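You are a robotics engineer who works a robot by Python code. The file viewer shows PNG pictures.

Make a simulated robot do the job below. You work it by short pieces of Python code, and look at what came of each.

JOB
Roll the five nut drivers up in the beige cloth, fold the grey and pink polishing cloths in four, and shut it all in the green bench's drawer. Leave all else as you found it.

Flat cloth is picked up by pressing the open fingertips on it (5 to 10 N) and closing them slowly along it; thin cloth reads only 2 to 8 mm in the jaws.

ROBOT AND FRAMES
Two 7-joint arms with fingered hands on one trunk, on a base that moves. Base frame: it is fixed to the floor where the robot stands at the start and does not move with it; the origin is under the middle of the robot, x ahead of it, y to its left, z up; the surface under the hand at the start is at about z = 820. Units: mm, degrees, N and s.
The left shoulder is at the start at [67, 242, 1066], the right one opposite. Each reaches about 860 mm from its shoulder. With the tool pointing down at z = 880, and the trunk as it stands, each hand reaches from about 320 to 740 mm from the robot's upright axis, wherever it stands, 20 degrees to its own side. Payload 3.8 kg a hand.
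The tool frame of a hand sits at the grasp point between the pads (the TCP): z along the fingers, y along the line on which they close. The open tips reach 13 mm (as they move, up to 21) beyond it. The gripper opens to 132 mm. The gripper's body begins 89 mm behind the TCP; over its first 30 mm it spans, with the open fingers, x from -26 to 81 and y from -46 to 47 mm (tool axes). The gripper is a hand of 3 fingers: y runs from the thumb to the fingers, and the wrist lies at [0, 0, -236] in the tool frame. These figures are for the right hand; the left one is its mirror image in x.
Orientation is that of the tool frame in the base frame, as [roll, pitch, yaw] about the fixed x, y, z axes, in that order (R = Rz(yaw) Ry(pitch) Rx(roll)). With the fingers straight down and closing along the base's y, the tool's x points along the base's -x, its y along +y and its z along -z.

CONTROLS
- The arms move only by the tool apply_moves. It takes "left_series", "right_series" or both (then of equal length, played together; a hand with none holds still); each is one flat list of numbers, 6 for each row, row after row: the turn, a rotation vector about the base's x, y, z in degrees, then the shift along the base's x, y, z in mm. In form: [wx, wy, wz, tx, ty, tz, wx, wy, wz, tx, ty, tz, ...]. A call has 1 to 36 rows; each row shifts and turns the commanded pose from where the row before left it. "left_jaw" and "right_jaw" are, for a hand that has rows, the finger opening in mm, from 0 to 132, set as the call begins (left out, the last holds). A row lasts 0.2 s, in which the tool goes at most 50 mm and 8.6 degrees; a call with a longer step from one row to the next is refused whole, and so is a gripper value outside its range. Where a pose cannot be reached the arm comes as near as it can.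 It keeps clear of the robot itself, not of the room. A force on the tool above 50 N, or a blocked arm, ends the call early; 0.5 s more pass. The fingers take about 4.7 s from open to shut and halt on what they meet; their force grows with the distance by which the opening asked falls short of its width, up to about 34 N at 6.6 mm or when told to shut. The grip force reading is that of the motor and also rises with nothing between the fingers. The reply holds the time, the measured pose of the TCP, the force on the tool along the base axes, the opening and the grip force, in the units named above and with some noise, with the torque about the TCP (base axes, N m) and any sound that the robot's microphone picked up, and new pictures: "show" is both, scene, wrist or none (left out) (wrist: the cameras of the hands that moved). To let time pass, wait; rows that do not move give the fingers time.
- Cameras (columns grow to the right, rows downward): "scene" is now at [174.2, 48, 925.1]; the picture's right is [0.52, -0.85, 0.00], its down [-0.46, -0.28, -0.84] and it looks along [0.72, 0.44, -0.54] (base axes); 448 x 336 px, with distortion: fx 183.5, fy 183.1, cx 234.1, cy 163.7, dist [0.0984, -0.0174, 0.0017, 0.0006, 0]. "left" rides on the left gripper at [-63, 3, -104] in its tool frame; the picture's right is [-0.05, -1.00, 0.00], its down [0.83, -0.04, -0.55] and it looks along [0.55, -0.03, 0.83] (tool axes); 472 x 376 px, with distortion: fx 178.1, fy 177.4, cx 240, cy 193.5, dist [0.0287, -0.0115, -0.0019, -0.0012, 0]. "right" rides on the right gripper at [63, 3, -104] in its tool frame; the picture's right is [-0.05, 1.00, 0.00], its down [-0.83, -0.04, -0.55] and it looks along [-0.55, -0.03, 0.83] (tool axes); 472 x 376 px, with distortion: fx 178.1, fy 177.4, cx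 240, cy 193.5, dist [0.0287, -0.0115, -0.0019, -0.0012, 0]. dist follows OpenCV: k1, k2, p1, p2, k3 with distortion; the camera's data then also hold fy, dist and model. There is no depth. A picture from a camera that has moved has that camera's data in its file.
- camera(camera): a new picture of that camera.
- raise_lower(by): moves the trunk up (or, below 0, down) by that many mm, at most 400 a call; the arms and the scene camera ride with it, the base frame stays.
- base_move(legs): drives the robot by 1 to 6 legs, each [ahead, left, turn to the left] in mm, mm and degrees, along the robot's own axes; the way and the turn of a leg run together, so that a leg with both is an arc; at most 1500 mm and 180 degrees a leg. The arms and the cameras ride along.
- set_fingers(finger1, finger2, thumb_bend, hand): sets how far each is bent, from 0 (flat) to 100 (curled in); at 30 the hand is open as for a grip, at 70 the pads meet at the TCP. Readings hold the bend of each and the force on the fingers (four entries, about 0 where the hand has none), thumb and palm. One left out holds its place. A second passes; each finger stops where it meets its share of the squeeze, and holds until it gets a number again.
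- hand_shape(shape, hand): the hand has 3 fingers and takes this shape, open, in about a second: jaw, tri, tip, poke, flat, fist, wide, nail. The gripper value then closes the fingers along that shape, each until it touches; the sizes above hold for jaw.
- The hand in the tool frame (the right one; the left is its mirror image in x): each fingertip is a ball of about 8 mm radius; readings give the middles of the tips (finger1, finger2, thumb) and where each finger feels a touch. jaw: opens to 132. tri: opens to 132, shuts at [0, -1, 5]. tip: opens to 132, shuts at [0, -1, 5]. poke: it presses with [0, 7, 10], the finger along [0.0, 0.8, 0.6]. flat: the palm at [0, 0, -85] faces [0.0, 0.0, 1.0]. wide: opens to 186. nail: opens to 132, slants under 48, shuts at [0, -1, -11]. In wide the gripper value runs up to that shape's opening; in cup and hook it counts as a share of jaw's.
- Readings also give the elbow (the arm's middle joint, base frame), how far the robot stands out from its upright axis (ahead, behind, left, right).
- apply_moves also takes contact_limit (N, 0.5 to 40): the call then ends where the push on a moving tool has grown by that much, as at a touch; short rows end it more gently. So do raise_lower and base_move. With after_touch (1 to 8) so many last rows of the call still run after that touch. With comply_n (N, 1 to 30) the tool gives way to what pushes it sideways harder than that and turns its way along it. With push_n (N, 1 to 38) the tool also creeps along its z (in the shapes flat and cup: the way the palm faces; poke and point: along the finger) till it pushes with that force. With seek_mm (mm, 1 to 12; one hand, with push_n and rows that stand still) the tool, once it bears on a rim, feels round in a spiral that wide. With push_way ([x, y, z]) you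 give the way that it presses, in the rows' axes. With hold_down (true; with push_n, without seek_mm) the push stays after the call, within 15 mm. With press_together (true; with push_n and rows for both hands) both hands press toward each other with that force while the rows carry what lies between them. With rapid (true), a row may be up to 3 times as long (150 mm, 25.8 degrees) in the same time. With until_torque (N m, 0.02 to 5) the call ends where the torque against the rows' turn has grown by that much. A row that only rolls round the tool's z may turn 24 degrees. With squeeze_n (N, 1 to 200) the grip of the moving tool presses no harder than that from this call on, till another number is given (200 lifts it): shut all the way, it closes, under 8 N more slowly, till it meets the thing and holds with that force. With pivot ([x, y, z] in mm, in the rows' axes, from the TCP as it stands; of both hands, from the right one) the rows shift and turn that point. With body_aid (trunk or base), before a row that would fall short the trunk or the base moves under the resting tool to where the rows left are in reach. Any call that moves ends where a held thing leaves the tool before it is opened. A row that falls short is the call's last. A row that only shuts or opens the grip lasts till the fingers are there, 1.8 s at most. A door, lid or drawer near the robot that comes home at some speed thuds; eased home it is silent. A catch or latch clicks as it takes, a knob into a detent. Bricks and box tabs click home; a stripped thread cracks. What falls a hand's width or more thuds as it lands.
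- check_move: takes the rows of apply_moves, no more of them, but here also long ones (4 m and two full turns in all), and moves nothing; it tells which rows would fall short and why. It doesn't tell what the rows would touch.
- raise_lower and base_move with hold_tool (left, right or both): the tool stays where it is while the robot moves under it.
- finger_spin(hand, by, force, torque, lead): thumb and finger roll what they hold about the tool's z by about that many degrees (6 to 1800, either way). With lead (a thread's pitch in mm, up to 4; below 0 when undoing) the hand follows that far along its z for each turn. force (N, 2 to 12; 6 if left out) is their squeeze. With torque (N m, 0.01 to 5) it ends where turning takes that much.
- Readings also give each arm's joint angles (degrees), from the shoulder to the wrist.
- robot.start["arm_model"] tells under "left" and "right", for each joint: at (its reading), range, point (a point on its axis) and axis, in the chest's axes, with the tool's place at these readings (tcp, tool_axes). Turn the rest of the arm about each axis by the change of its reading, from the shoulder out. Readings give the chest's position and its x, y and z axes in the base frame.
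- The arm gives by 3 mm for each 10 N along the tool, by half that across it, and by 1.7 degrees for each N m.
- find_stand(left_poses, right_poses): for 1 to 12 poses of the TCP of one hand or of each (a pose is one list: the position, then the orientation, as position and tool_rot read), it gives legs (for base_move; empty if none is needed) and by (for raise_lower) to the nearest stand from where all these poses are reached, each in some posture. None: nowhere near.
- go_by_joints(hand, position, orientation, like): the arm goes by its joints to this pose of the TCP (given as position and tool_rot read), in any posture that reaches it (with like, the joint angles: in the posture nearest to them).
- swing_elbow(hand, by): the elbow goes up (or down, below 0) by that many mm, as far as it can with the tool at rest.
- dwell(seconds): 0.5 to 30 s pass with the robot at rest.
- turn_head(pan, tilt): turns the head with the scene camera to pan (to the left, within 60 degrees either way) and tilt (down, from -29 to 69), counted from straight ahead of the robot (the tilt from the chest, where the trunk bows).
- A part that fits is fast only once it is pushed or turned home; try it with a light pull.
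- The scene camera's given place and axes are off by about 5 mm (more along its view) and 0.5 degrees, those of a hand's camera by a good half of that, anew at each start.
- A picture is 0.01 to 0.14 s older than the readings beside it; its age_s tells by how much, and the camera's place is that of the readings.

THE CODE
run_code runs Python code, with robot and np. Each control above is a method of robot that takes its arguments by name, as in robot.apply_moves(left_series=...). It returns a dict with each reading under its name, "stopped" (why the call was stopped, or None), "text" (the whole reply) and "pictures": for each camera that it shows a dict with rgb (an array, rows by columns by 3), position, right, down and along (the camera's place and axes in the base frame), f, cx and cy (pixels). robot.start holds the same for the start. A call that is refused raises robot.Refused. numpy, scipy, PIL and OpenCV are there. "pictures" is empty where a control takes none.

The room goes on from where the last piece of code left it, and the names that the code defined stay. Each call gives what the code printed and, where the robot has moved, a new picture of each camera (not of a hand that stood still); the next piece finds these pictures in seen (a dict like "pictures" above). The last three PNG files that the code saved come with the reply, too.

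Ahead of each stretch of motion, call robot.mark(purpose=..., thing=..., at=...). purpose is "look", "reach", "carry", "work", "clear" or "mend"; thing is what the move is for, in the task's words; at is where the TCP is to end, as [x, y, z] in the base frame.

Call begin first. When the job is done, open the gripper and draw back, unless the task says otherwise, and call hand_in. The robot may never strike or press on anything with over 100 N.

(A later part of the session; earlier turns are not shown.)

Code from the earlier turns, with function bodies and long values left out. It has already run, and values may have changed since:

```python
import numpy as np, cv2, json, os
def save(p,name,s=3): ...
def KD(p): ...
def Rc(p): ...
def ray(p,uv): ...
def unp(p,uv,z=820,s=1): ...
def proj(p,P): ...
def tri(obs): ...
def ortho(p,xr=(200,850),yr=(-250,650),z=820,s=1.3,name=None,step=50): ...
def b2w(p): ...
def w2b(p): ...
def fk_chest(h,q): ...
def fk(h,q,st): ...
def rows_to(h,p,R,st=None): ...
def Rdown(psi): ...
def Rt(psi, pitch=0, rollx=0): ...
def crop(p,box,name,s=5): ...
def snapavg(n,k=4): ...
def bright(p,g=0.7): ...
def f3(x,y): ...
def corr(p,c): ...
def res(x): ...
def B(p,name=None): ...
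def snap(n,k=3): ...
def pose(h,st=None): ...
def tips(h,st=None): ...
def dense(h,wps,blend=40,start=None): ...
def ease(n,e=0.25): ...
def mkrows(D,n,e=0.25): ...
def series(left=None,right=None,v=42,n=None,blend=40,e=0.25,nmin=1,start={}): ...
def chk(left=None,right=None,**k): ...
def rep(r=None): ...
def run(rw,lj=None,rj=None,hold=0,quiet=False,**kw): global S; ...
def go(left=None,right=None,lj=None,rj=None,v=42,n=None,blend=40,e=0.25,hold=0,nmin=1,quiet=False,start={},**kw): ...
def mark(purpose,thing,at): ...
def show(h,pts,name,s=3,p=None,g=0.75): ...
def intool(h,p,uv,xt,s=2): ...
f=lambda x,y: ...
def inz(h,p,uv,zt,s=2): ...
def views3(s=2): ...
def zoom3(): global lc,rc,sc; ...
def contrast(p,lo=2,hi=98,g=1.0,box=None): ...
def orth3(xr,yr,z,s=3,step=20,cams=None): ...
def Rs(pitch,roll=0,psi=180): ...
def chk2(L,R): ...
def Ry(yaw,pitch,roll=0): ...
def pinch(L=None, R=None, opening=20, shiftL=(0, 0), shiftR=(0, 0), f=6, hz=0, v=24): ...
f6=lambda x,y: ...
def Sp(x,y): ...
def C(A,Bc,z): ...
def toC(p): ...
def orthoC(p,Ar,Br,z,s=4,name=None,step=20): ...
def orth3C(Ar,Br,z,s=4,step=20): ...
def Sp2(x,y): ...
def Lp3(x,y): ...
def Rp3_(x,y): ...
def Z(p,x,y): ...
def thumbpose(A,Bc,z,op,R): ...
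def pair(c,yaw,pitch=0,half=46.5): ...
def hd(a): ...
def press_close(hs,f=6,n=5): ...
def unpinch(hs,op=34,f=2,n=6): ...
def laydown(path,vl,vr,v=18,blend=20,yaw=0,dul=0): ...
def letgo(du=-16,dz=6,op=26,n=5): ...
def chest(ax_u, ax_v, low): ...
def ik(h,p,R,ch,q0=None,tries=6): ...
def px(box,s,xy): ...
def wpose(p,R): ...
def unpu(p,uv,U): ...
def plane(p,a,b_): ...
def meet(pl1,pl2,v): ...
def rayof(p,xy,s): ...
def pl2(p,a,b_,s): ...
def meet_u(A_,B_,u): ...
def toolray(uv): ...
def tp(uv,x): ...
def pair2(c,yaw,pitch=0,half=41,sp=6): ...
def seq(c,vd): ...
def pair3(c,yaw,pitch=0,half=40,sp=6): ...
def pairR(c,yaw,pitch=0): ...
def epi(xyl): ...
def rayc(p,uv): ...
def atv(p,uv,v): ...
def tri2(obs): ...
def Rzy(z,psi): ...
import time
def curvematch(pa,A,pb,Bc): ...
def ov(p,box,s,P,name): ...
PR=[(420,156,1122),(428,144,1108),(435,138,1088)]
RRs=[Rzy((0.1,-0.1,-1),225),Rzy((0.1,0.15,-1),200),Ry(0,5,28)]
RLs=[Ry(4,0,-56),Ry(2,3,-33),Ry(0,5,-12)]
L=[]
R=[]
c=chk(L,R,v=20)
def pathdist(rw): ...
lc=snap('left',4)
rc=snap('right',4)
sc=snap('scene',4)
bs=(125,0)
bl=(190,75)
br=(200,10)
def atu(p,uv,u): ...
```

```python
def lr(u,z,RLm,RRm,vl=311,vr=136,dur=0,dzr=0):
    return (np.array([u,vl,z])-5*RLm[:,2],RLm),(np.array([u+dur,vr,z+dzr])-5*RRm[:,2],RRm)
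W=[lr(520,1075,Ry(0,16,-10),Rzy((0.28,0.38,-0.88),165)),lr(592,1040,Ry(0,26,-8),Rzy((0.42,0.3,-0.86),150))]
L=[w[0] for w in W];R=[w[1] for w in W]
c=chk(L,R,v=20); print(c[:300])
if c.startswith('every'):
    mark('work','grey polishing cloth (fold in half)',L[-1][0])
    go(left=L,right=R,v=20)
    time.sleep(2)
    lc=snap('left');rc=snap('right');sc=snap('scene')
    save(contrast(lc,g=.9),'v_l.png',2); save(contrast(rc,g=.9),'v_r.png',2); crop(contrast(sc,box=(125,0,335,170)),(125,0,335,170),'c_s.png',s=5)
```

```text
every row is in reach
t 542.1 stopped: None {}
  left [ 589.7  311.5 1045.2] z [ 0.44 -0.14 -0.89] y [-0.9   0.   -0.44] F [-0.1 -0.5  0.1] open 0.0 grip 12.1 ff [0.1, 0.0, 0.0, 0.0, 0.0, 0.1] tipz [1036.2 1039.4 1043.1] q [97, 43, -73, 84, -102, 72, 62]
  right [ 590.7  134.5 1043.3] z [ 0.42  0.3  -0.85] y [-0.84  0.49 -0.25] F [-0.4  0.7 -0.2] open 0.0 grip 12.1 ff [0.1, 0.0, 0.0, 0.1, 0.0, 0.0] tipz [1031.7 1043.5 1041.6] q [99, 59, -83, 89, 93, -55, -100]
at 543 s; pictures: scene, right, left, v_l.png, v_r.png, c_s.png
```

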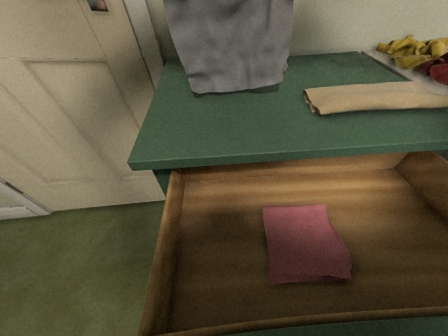

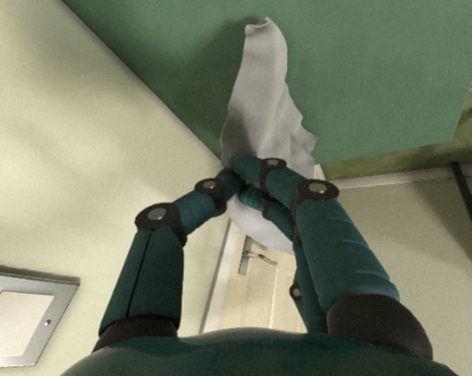

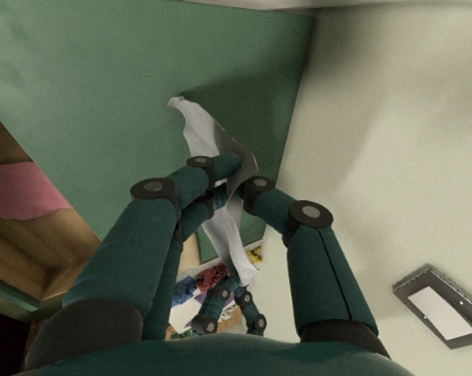

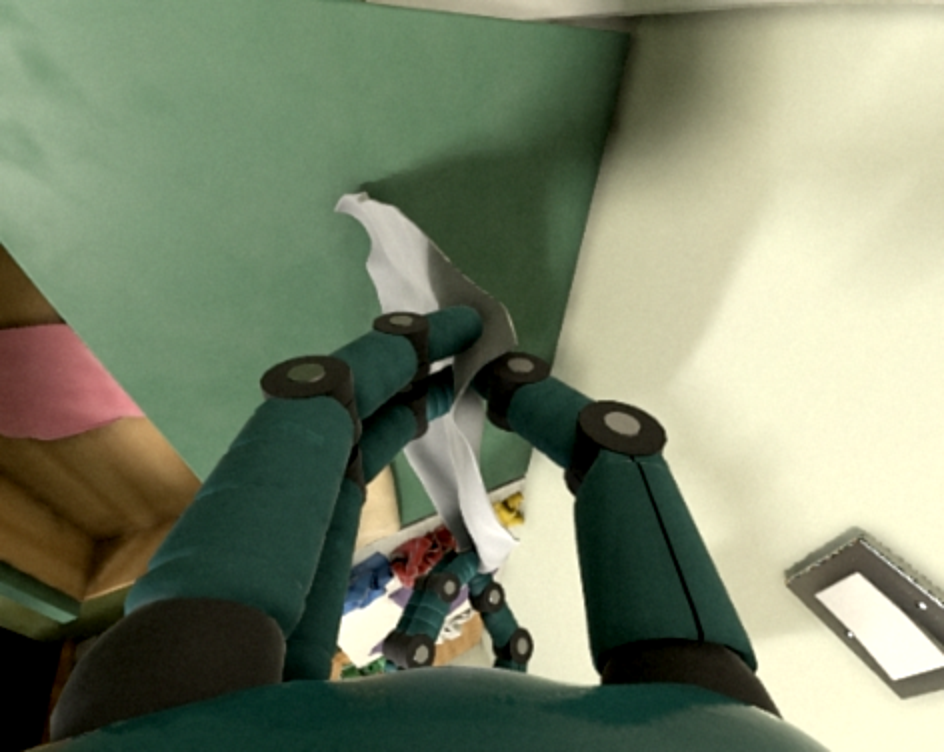

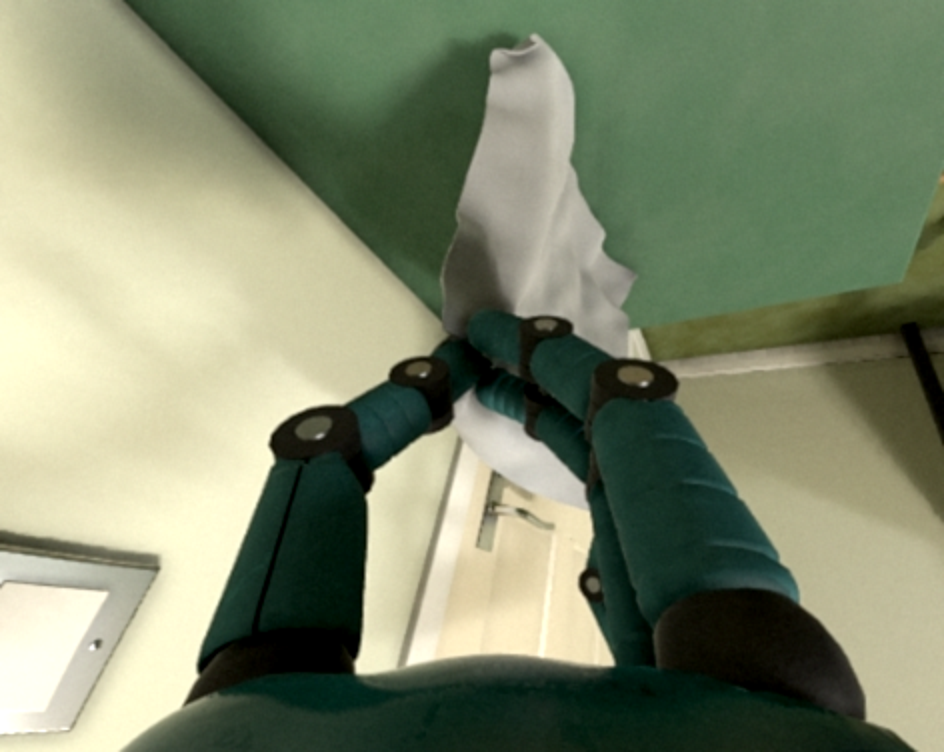

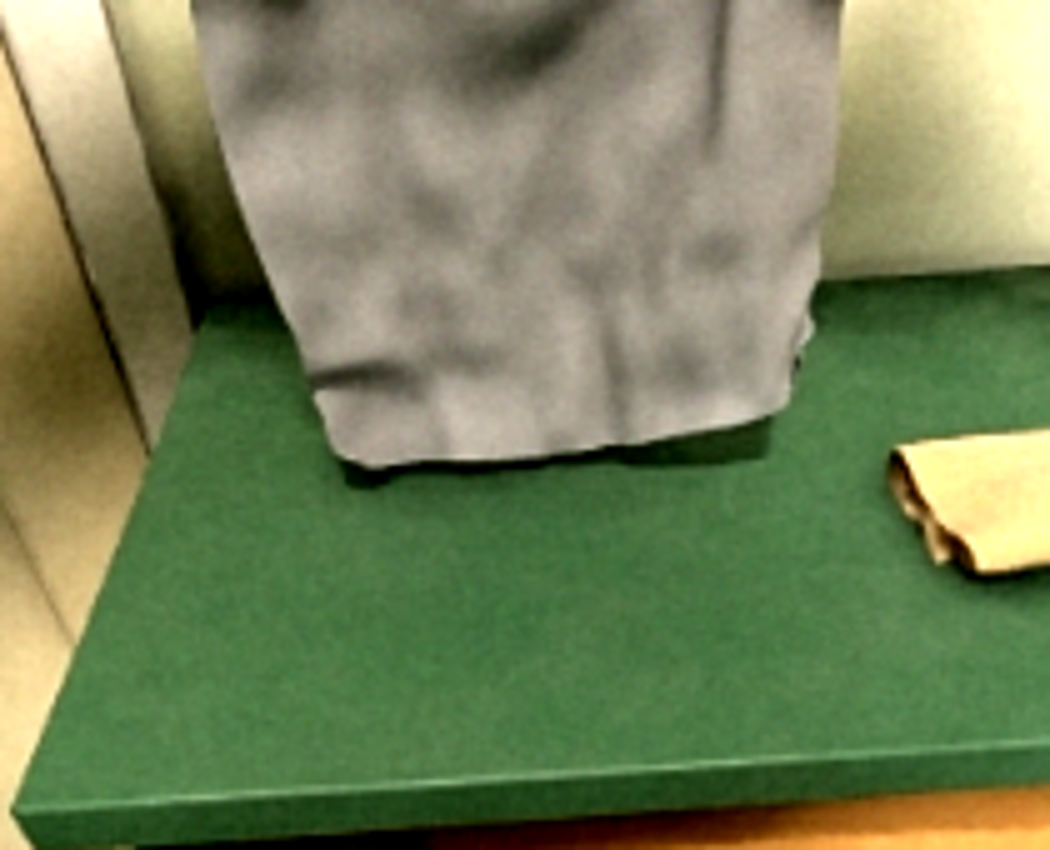

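```python
RRm=Rzy((0.38,0.27,-0.88),148)
W=[lr(555,1022,Ry(0,25,-8),RRm,dzr=-5),lr(495,990,Ry(0,24,-8),RRm,dzr=-5),lr(432,951,Ry(0,22,-8),RRm,dzr=-4),lr(382,918,Ry(0,20,-8),Rzy((0.33,0.25,-0.9),146),dzr=-3,dur=2)]
L=[w[0] for w in W];R=[w[1] for w in W]
c=chk(L,R,v=18); print(c[:300])
if c.startswith('every'):
    go(left=L,right=R,v=18)
    lc=snap('left');rc=snap('right');sc=snap('scene')
    orth3((400,620),(60,380),z=819,s=3)
```

```text
every row is in reach
t 547.1 stopped: None {}
  left [381.2 311.2 921.7] z [ 0.34 -0.14 -0.93] y [-0.94 -0.   -0.34] F [ 0.2 -0.3  0.6] open 0.0 grip 12.0 ff [0.1, 0.0, 0.0, 0.1, 0.1, 0.1] tipz [912.9 916.3 918.9] q [86, 48, -80, 126, -118, 76, 99]
  right [382.3 134.8 919.9] z [ 0.33  0.25 -0.91] y [-0.82  0.55 -0.14] F [-0.4  0.7 -0.1] open 0.0 grip 12.0 ff [0.0, 0.1, 0.1, 0.0, 0.0, 0.0] tipz [909.1 919.4 917. ] q [88, 68, -90, 132, 62, -56, -55]
at 547 s; pictures: scene, right, left, o_l.png, o_r.png, o_s.png
```

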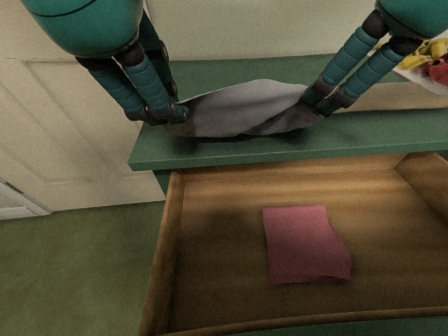

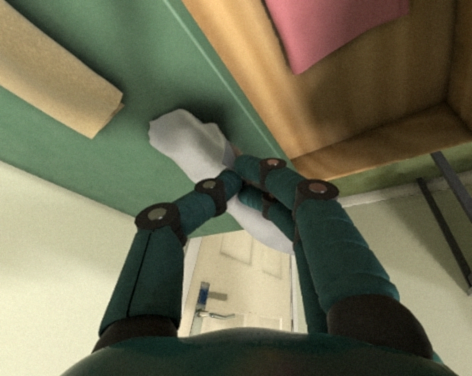

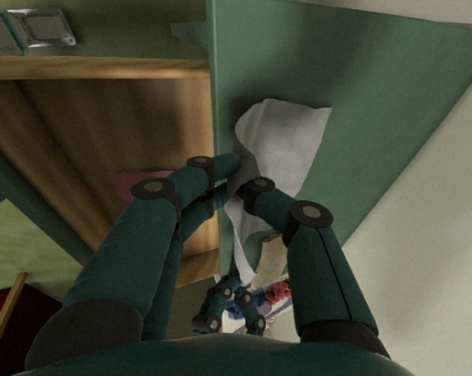

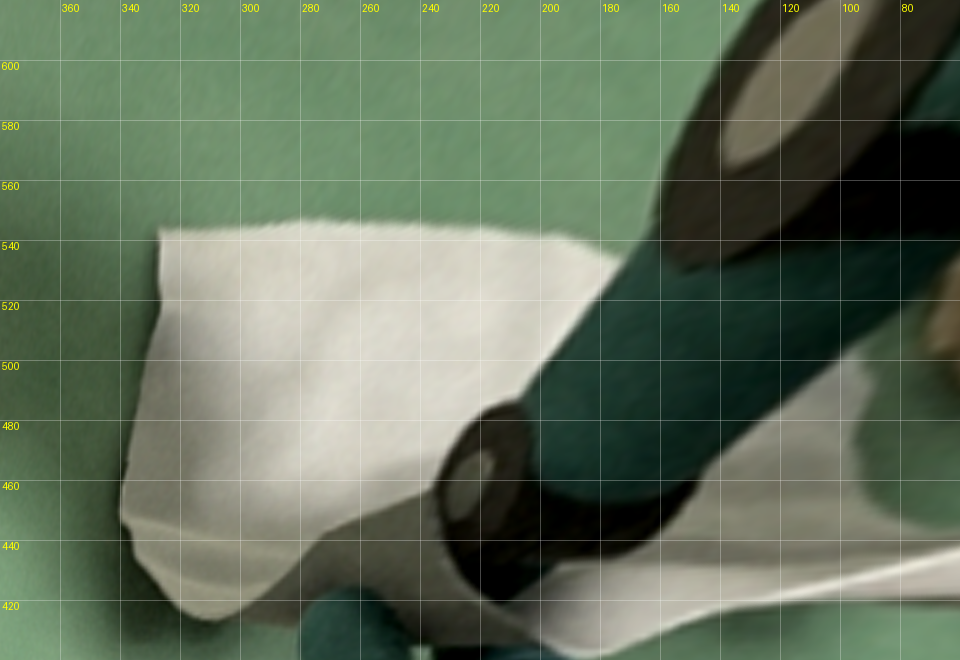

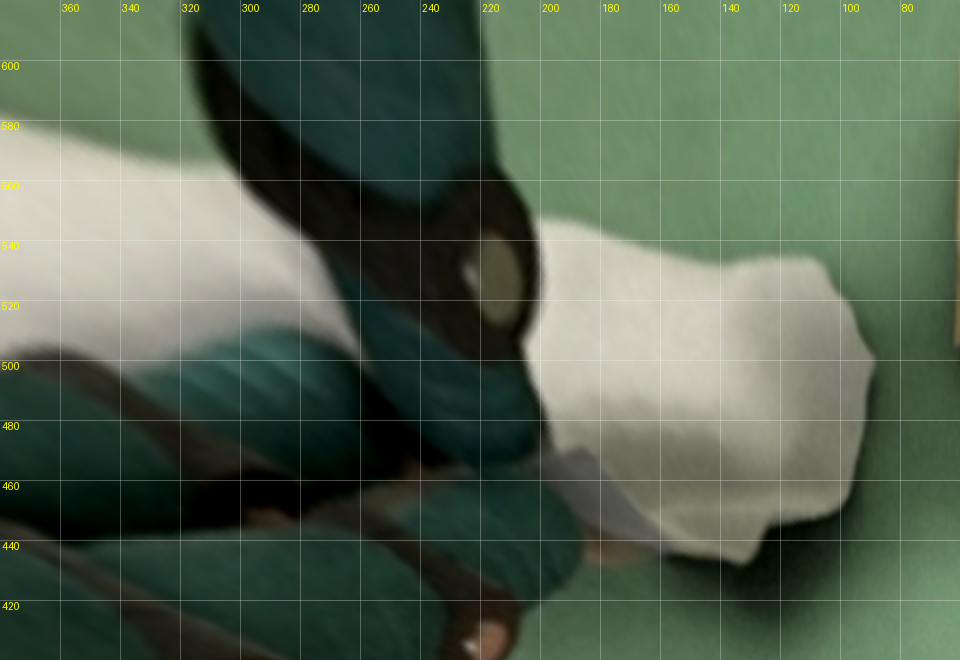

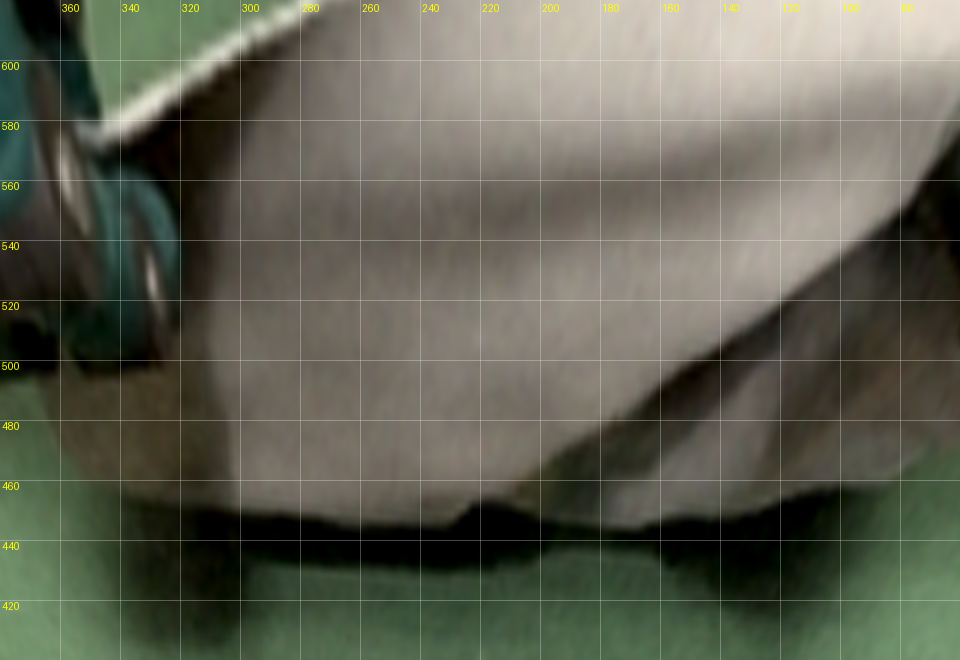

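```python
rc=snap('right',5)
crop(contrast(rc,box=(135,95,245,190)),(135,95,245,190),'c_r.png',s=9)
crop(contrast(sc,box=(150,60,350,160)),(150,60,350,160),'c_s.png',s=5)
crop(contrast(lc,box=(210,85,345,310)),(210,85,345,310),'c_l.png',s=4)
print(rc['position'],lc['position'])
```

```text
[316.31  58.95 990.94] [ 347.5   389.25 1007.91]
at 547 s; pictures: c_r.png, c_s.png, c_l.png
```

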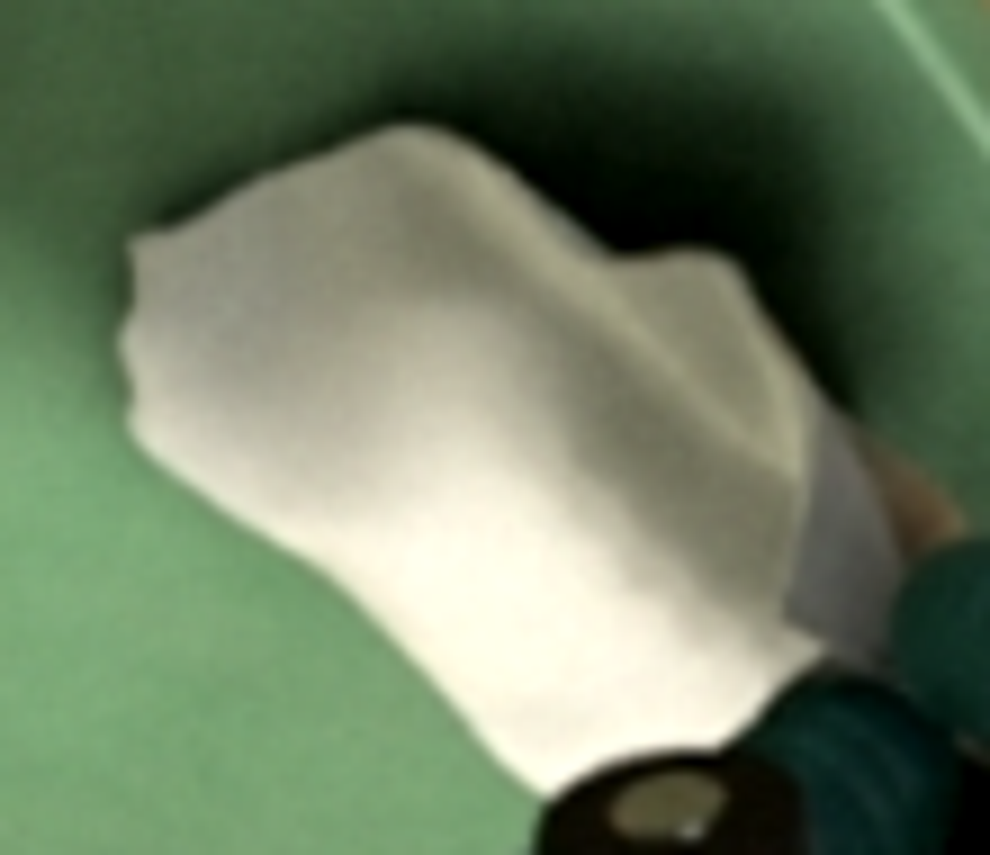

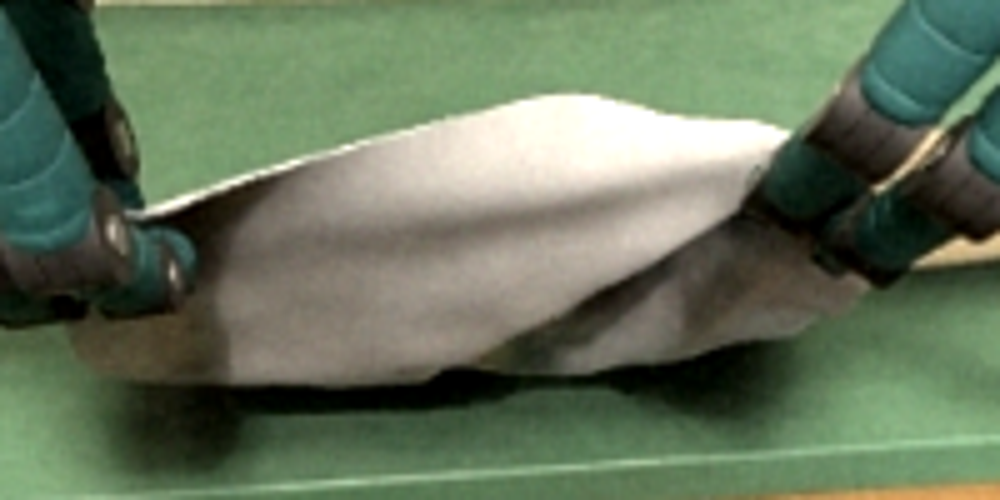

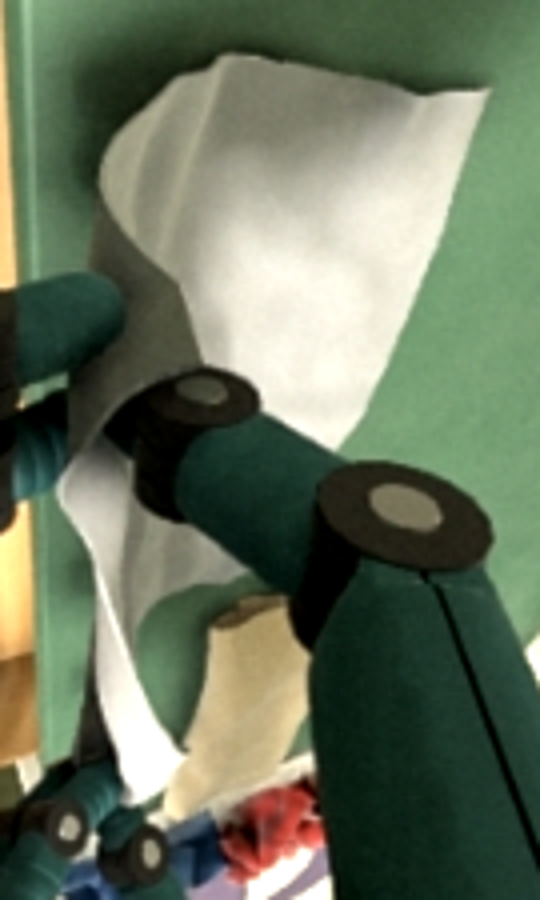

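```python
W=[lr(422,917,Ry(0,13,-7),Rzy((0.24,0.2,-0.95),144),vl=309,vr=133,dur=-5,dzr=-4),
   lr(468,895,Ry(0,5,-6),Rzy((0.1,0.12,-1),142),vl=307,vr=131,dur=-12,dzr=-5),
   lr(503,864,Ry(0,-2,-5),Rzy((0.0,0.06,-1),140),vl=305,vr=129,dur=-17,dzr=-3),
   lr(516,846,Ry(0,-6,-5),Rzy((-0.03,0.03,-1),138),vl=304.5,vr=128,dur=-19,dzr=-1)]
L=[w[0] for w in W];R=[w[1] for w in W]
c=chk(L,R,v=18); print(c[:300])
if c.startswith('every'):
    go(left=L,right=R,v=18)
    lc=snap('left');rc=snap('right');sc=snap('scene')
    orth3((390,590),(60,380),z=823,s=3)
```

```text
every row is in reach
t 549.8 stopped: None {}
  left [516.3 305.  851.5] z [-0.1  -0.09 -0.99] y [-0.99  0.    0.1 ] F [-0.1 -0.7  0.5] open 0.0 grip 12.1 ff [0.0, 0.0, 0.1, 0.0, 0.0, 0.0] tipz [844.8 846.7 846.3] q [85, 26, -78, 59, -86, 79, 48]
  right [497.1 128.2 850.4] z [-0.02  0.03 -1.  ] y [-0.74  0.67  0.04] F [-0.5  1.2  0. ] open 0.0 grip 11.6 ff [0.0, 0.0, 0.0, 0.0, 0.0, 0.0] tipz [844.1 845.5 846.1] q [89, 43, -93, 80, 97, -68, -85]
at 550 s; pictures: scene, right, left, o_l.png, o_r.png, o_s.png
```

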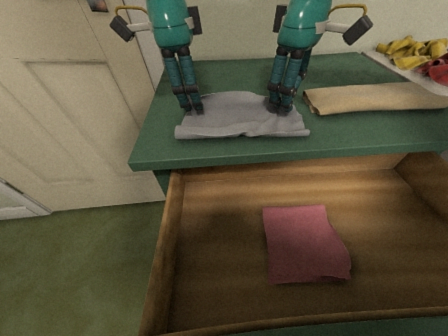

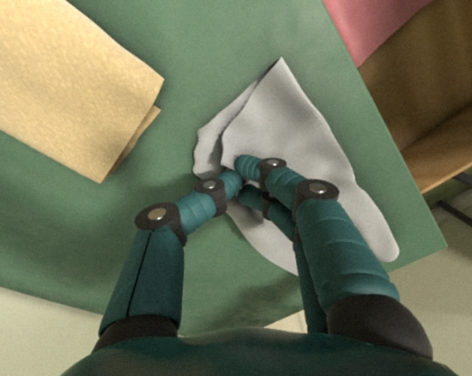

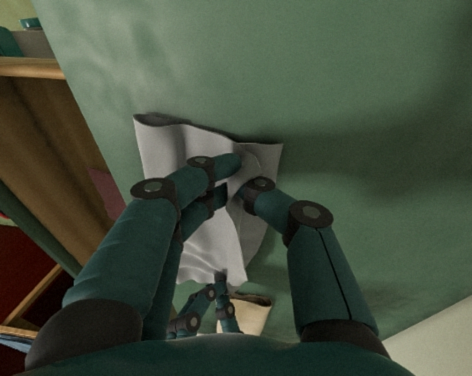

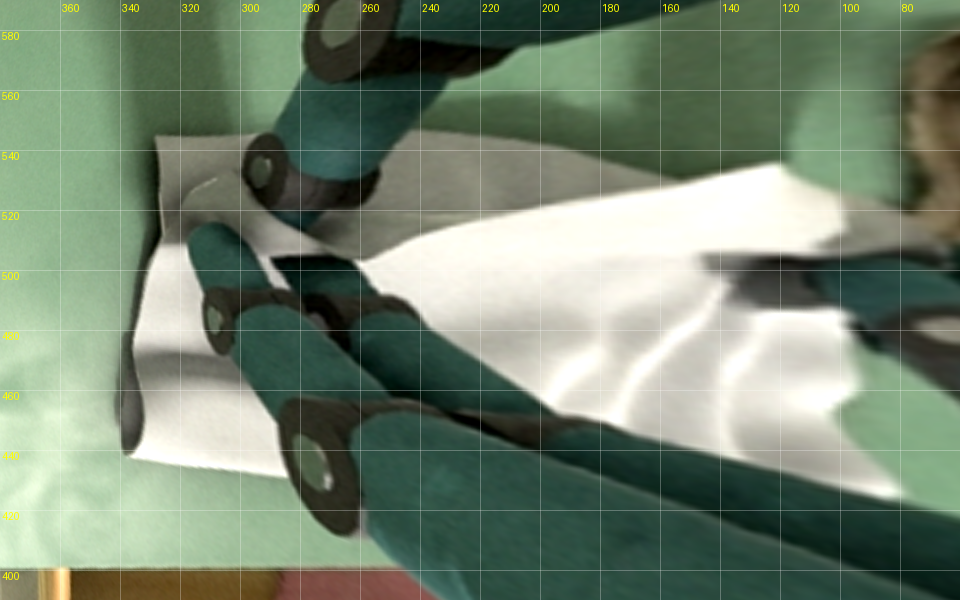

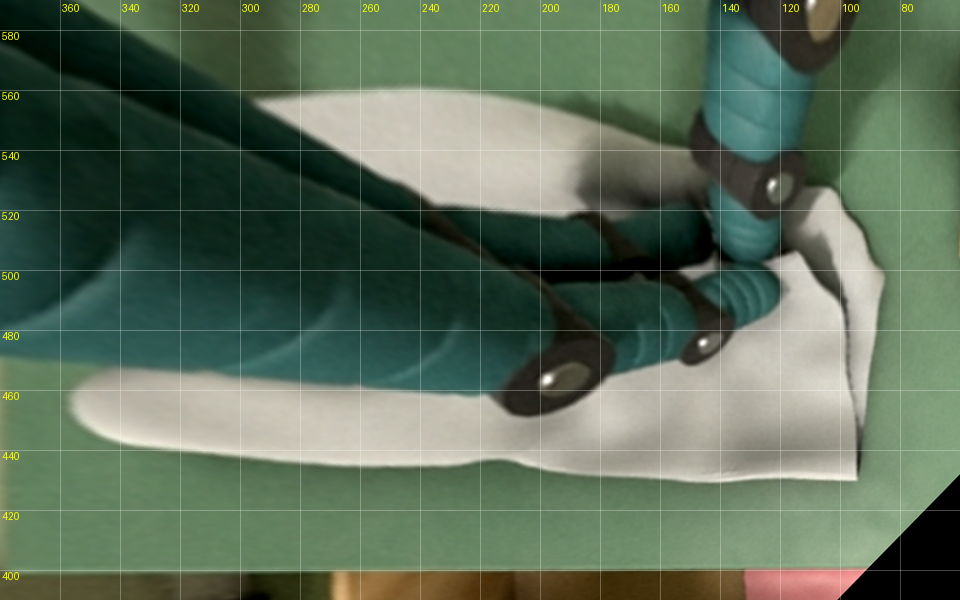

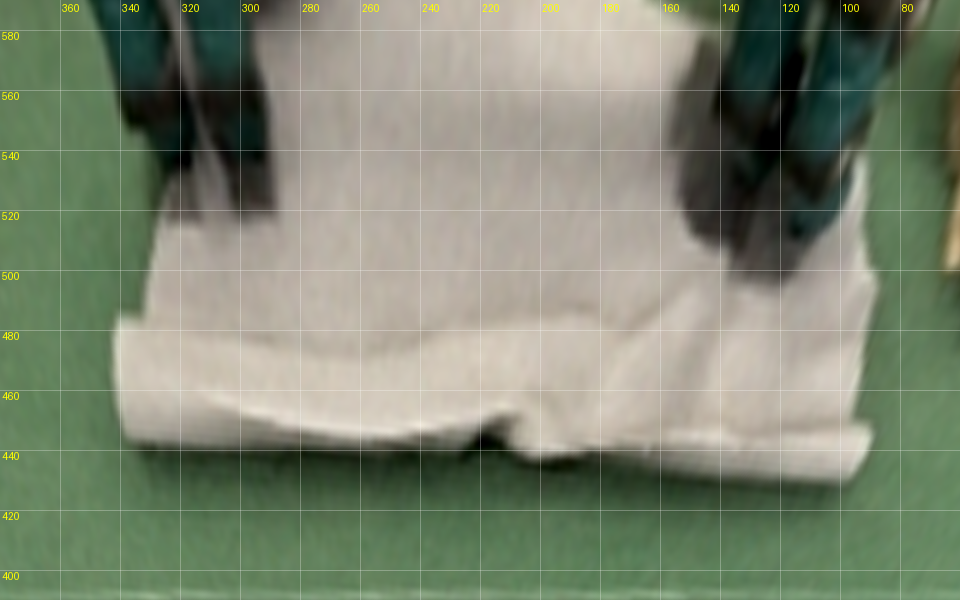

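```python
pL,RL=pose('left');pR,RR=pose('right')
RRv=Ry(-42,-2.5,1)
go(left=[(np.array([518,306.5,841]),RL)],right=[(np.array([494,125,840]),RRv)],n=3,quiet=True)
run({'right':np.zeros((4,6))},push_n=2.5)
d=b2w(np.array([np.cos(np.radians(-42)),np.sin(np.radians(-42)),0]))
rows=np.array([np.r_[0,0,0,d*s] for s in (2.5,2.8,2.8,2.8,2.8,2.8,2.8,2.2,0)])
run({'right':rows},rj=38,push_n=2.2)
rc=snap('right');sc=snap('scene')
ortho(contrast(rc,g=.9),(400,580),(50,250),z=822,s=4.5,name='o_r.png',step=20)
crop(contrast(sc,box=(165,70,345,150)),(165,70,345,150),'c_s.png',s=6)
```

```text
t 551.9 stopped: None {}
  left [518.2 306.4 841.2] z [-0.1  -0.09 -0.99] y [-0.99  0.    0.1 ] F [-0.3 -1.8  0.6] open 0.0 grip 11.9 ff [0.0, 0.0, 0.0, 0.0, 0.0, 0.0] tipz [834.5 836.3 836. ] q [84, 26, -79, 57, -86, 78, 47]
  right [494.1 125.6 839.6] z [-0.02  0.04 -1.  ] y [-0.74  0.67  0.05] F [-0.4  2.3  2. ] open 0.0 grip 11.9 ff [0.0, 0.0, 0.0, 0.0, 0.1, 0.0] tipz [833.3 834.8 835.2] q [88, 43, -93, 80, 97, -67, -85]
t 554.1 stopped: None {}
  left [518.4 307.  841.3] z [-0.11 -0.09 -0.99] y [-0.99  0.    0.11] F [-0.3 -0.6  0.5] open 0.0 grip 12.3 ff [0.1, 0.1, 0.0, 0.1, 0.0, 0.1] tipz [834.6 836.5 836.1] q [84, 25, -79, 56, -86, 79, 46]
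  right [509.3 110.4 834.6] z [-0.02  0.04 -1.  ] y [-0.74  0.67  0.05] F [-0.3  0.6  0.1] open 40.6 grip 0.1 ff [0.0, 0.0, 0.0, 0.1, 0.1, 0.1] tipz [830.9 831.2 829.4] q [87, 43, -93, 76, 97, -67, -90]
at 554 s; pictures: scene, right, left, o_r.png, c_s.png
```

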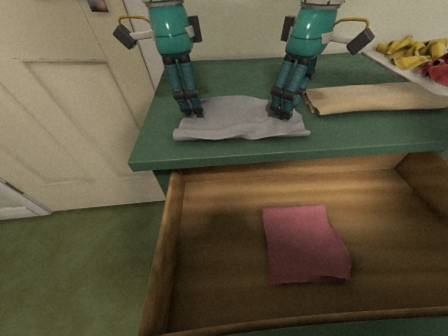

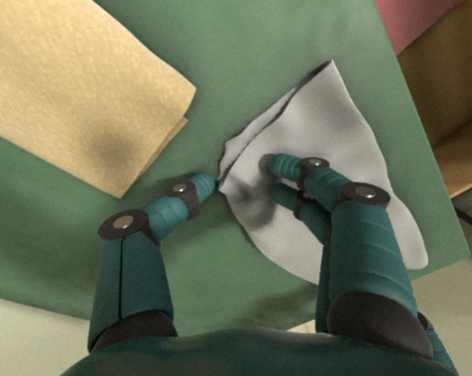

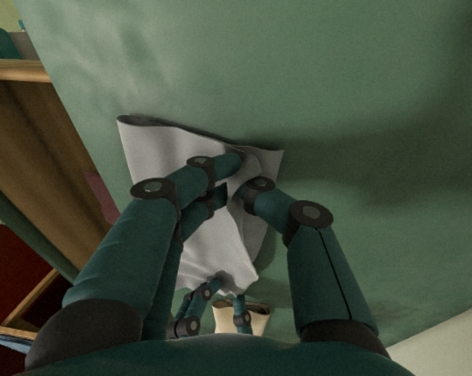

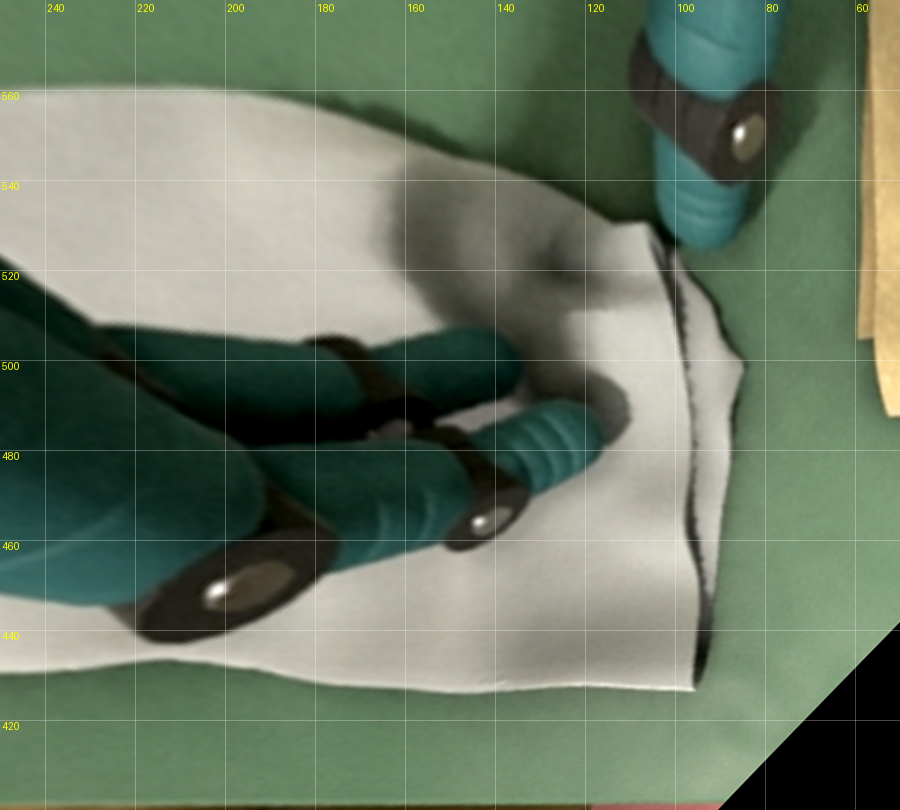

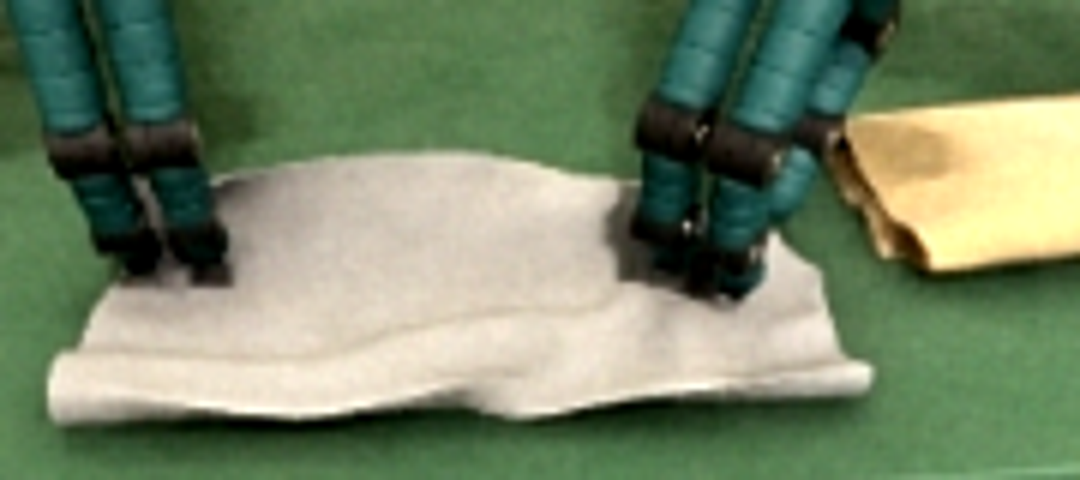

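```python
mark('clear','grey polishing cloth',[548,309,880])
pR,RR=pose('right')
go(left=[(np.array([544,309,840]),Ry(0,0,-4))],right=[(pR+[0,0,14],RR)],lj=26,n=6,e=0.3,quiet=True)
L=[(np.array([548,309,862]),Ry(0,2,-4)),(np.array([535,290,900]),Ry(-25,0,-4))]
R=[(pR+[-3,8,40],RR),(np.array([478,150,895]),Ry(-60,-2.5,6))]
c=chk(L,R,v=25);print(c[:200]); assert c.startswith('every')
go(left=L,right=R,v=25)
lc=snap('left');rc=snap('right');sc=snap('scene')
orth3((390,590),(60,380),z=823,s=3)
```

```text
every row is in reach
t 557.8 stopped: None {}
  left [534.5 289.8 900.5] z [-0.03 -0.07 -1.  ] y [-0.91  0.42 -0.  ] F [-0.2 -0.3  0.5] open 27.0 grip 0.0 ff [0.0, 0.1, 0.0, 0.0, 0.0, 0.0] tipz [893.6 896.6 896.6] q [90, 26, -78, 59, -87, 81, 26]
  right [478.4 150.2 895. ] z [ 0.07  0.09 -0.99] y [-0.5   0.87  0.05] F [-0.4  0.7 -0.1] open 40.7 grip 0.0 ff [0.1, 0.0, 0.0, 0.0, 0.1, 0.0] tipz [890.2 892.7 889.9] q [93, 49, -92, 93, 94, -65, -57]
at 558 s; pictures: scene, right, left, o_l.png, o_r.png, o_s.png
```

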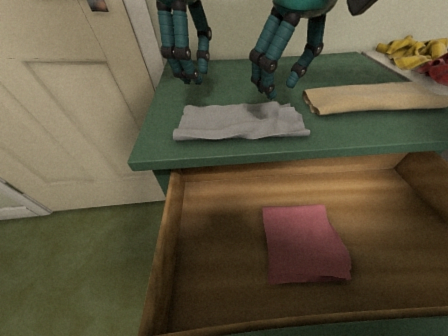

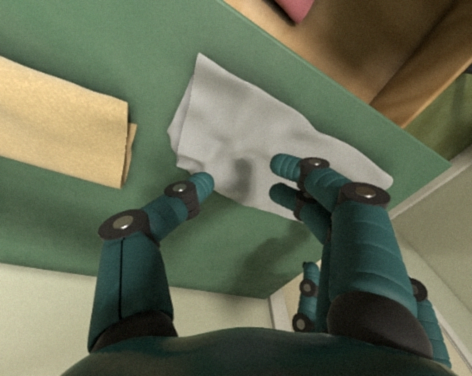

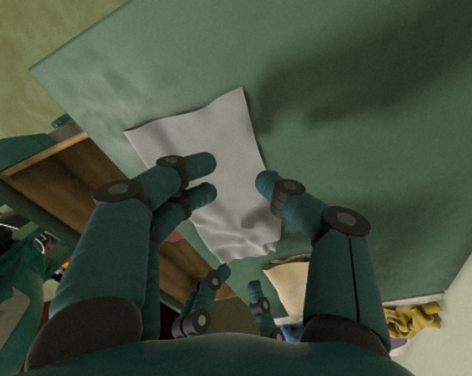

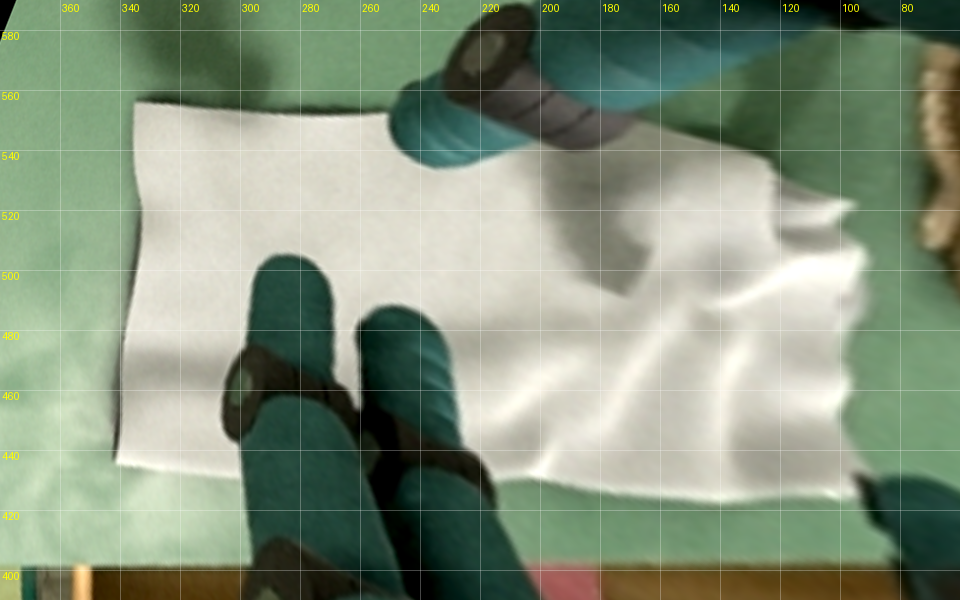

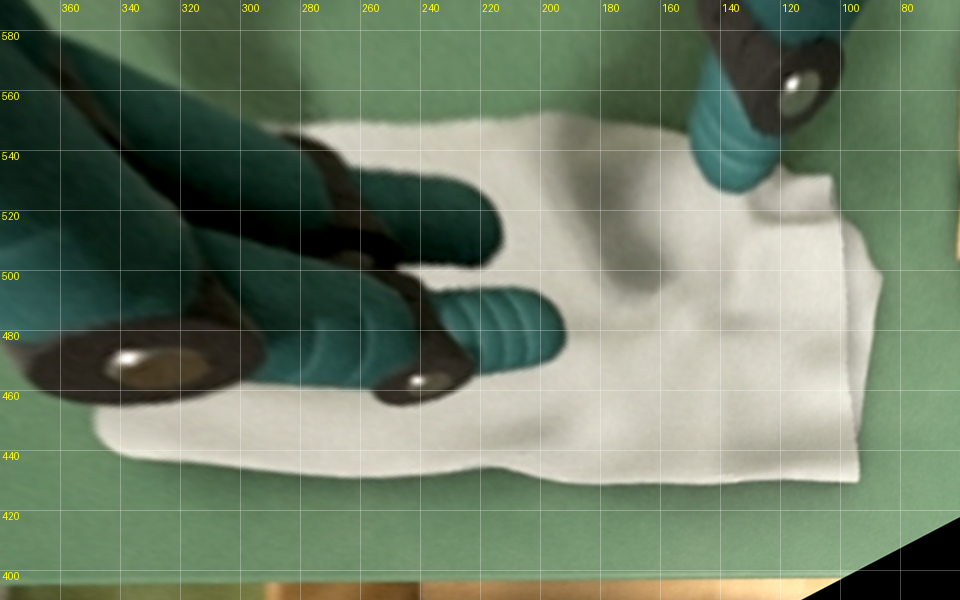

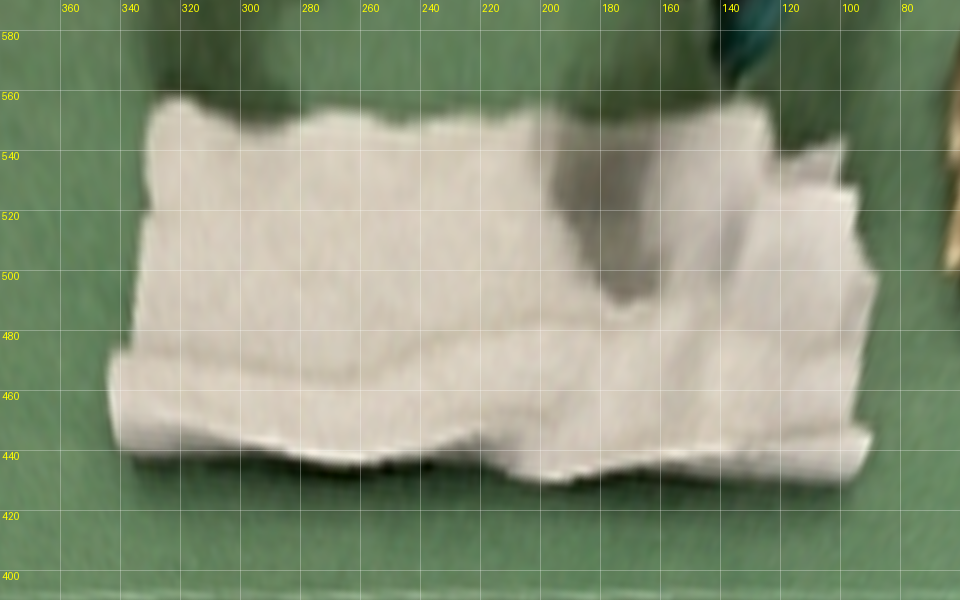

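```python
RLs=Ry(-90,-1.5,-4);RRs=Ry(-90,-2.5,10)
L=[([532,255,892],Ry(-62,-1,-4)),([524,216,868],RLs),([522,212.5,850],RLs)]
R=[([448,180,888],Ry(-80,-2.5,10)),([444,212,868],RRs),([445.5,215,850],RRs)]
c=chk(L,R,v=25);print(c[:400])
if c.startswith('every'):
    mark('reach','grey polishing cloth (middle line)',[522,212,835])
    go(left=L,right=R,lj=48,rj=48,v=25)
    print(tips('left').round(1),tips('right').round(1))
    lc=snap('left');rc=snap('right');sc=snap('scene')
    orth3((390,590),(60,380),z=823,s=3)
```

```text
every row is in reach
t 561.6 stopped: None {}
  left [521.9 213.3 849.3] z [-0.07  0.03 -1.  ] y [0.   1.   0.03] F [ 0.1 -0.6 -0.1] open 48.2 grip 0.0 ff [0.0, 0.0, 0.1, 0.0, 0.0, 0.1] tipz [844.6 845.9 844.2] q [91, 4, -81, 32, -88, 82, -45]
  right [445.1 215.2 849.4] z [ 0.17  0.05 -0.98] y [-0.    1.    0.05] F [-0.3  0.6 -0.1] open 49.1 grip 0.0 ff [0.0, 0.1, 0.0, 0.0, 0.1, 0.0] tipz [844.3 848.5 843.7] q [93, 39, -96, 99, 78, -63, -7]
[[533.9 244.2 844.6]
 [508.9 245.4 845.9]
 [521.2 180.4 844.2]] [[433.7 247.2 844.3]
 [457.5 246.2 848.5]
 [446.1 182.4 843.7]]
at 562 s; pictures: scene, right, left, o_l.png, o_r.png, o_s.png
```

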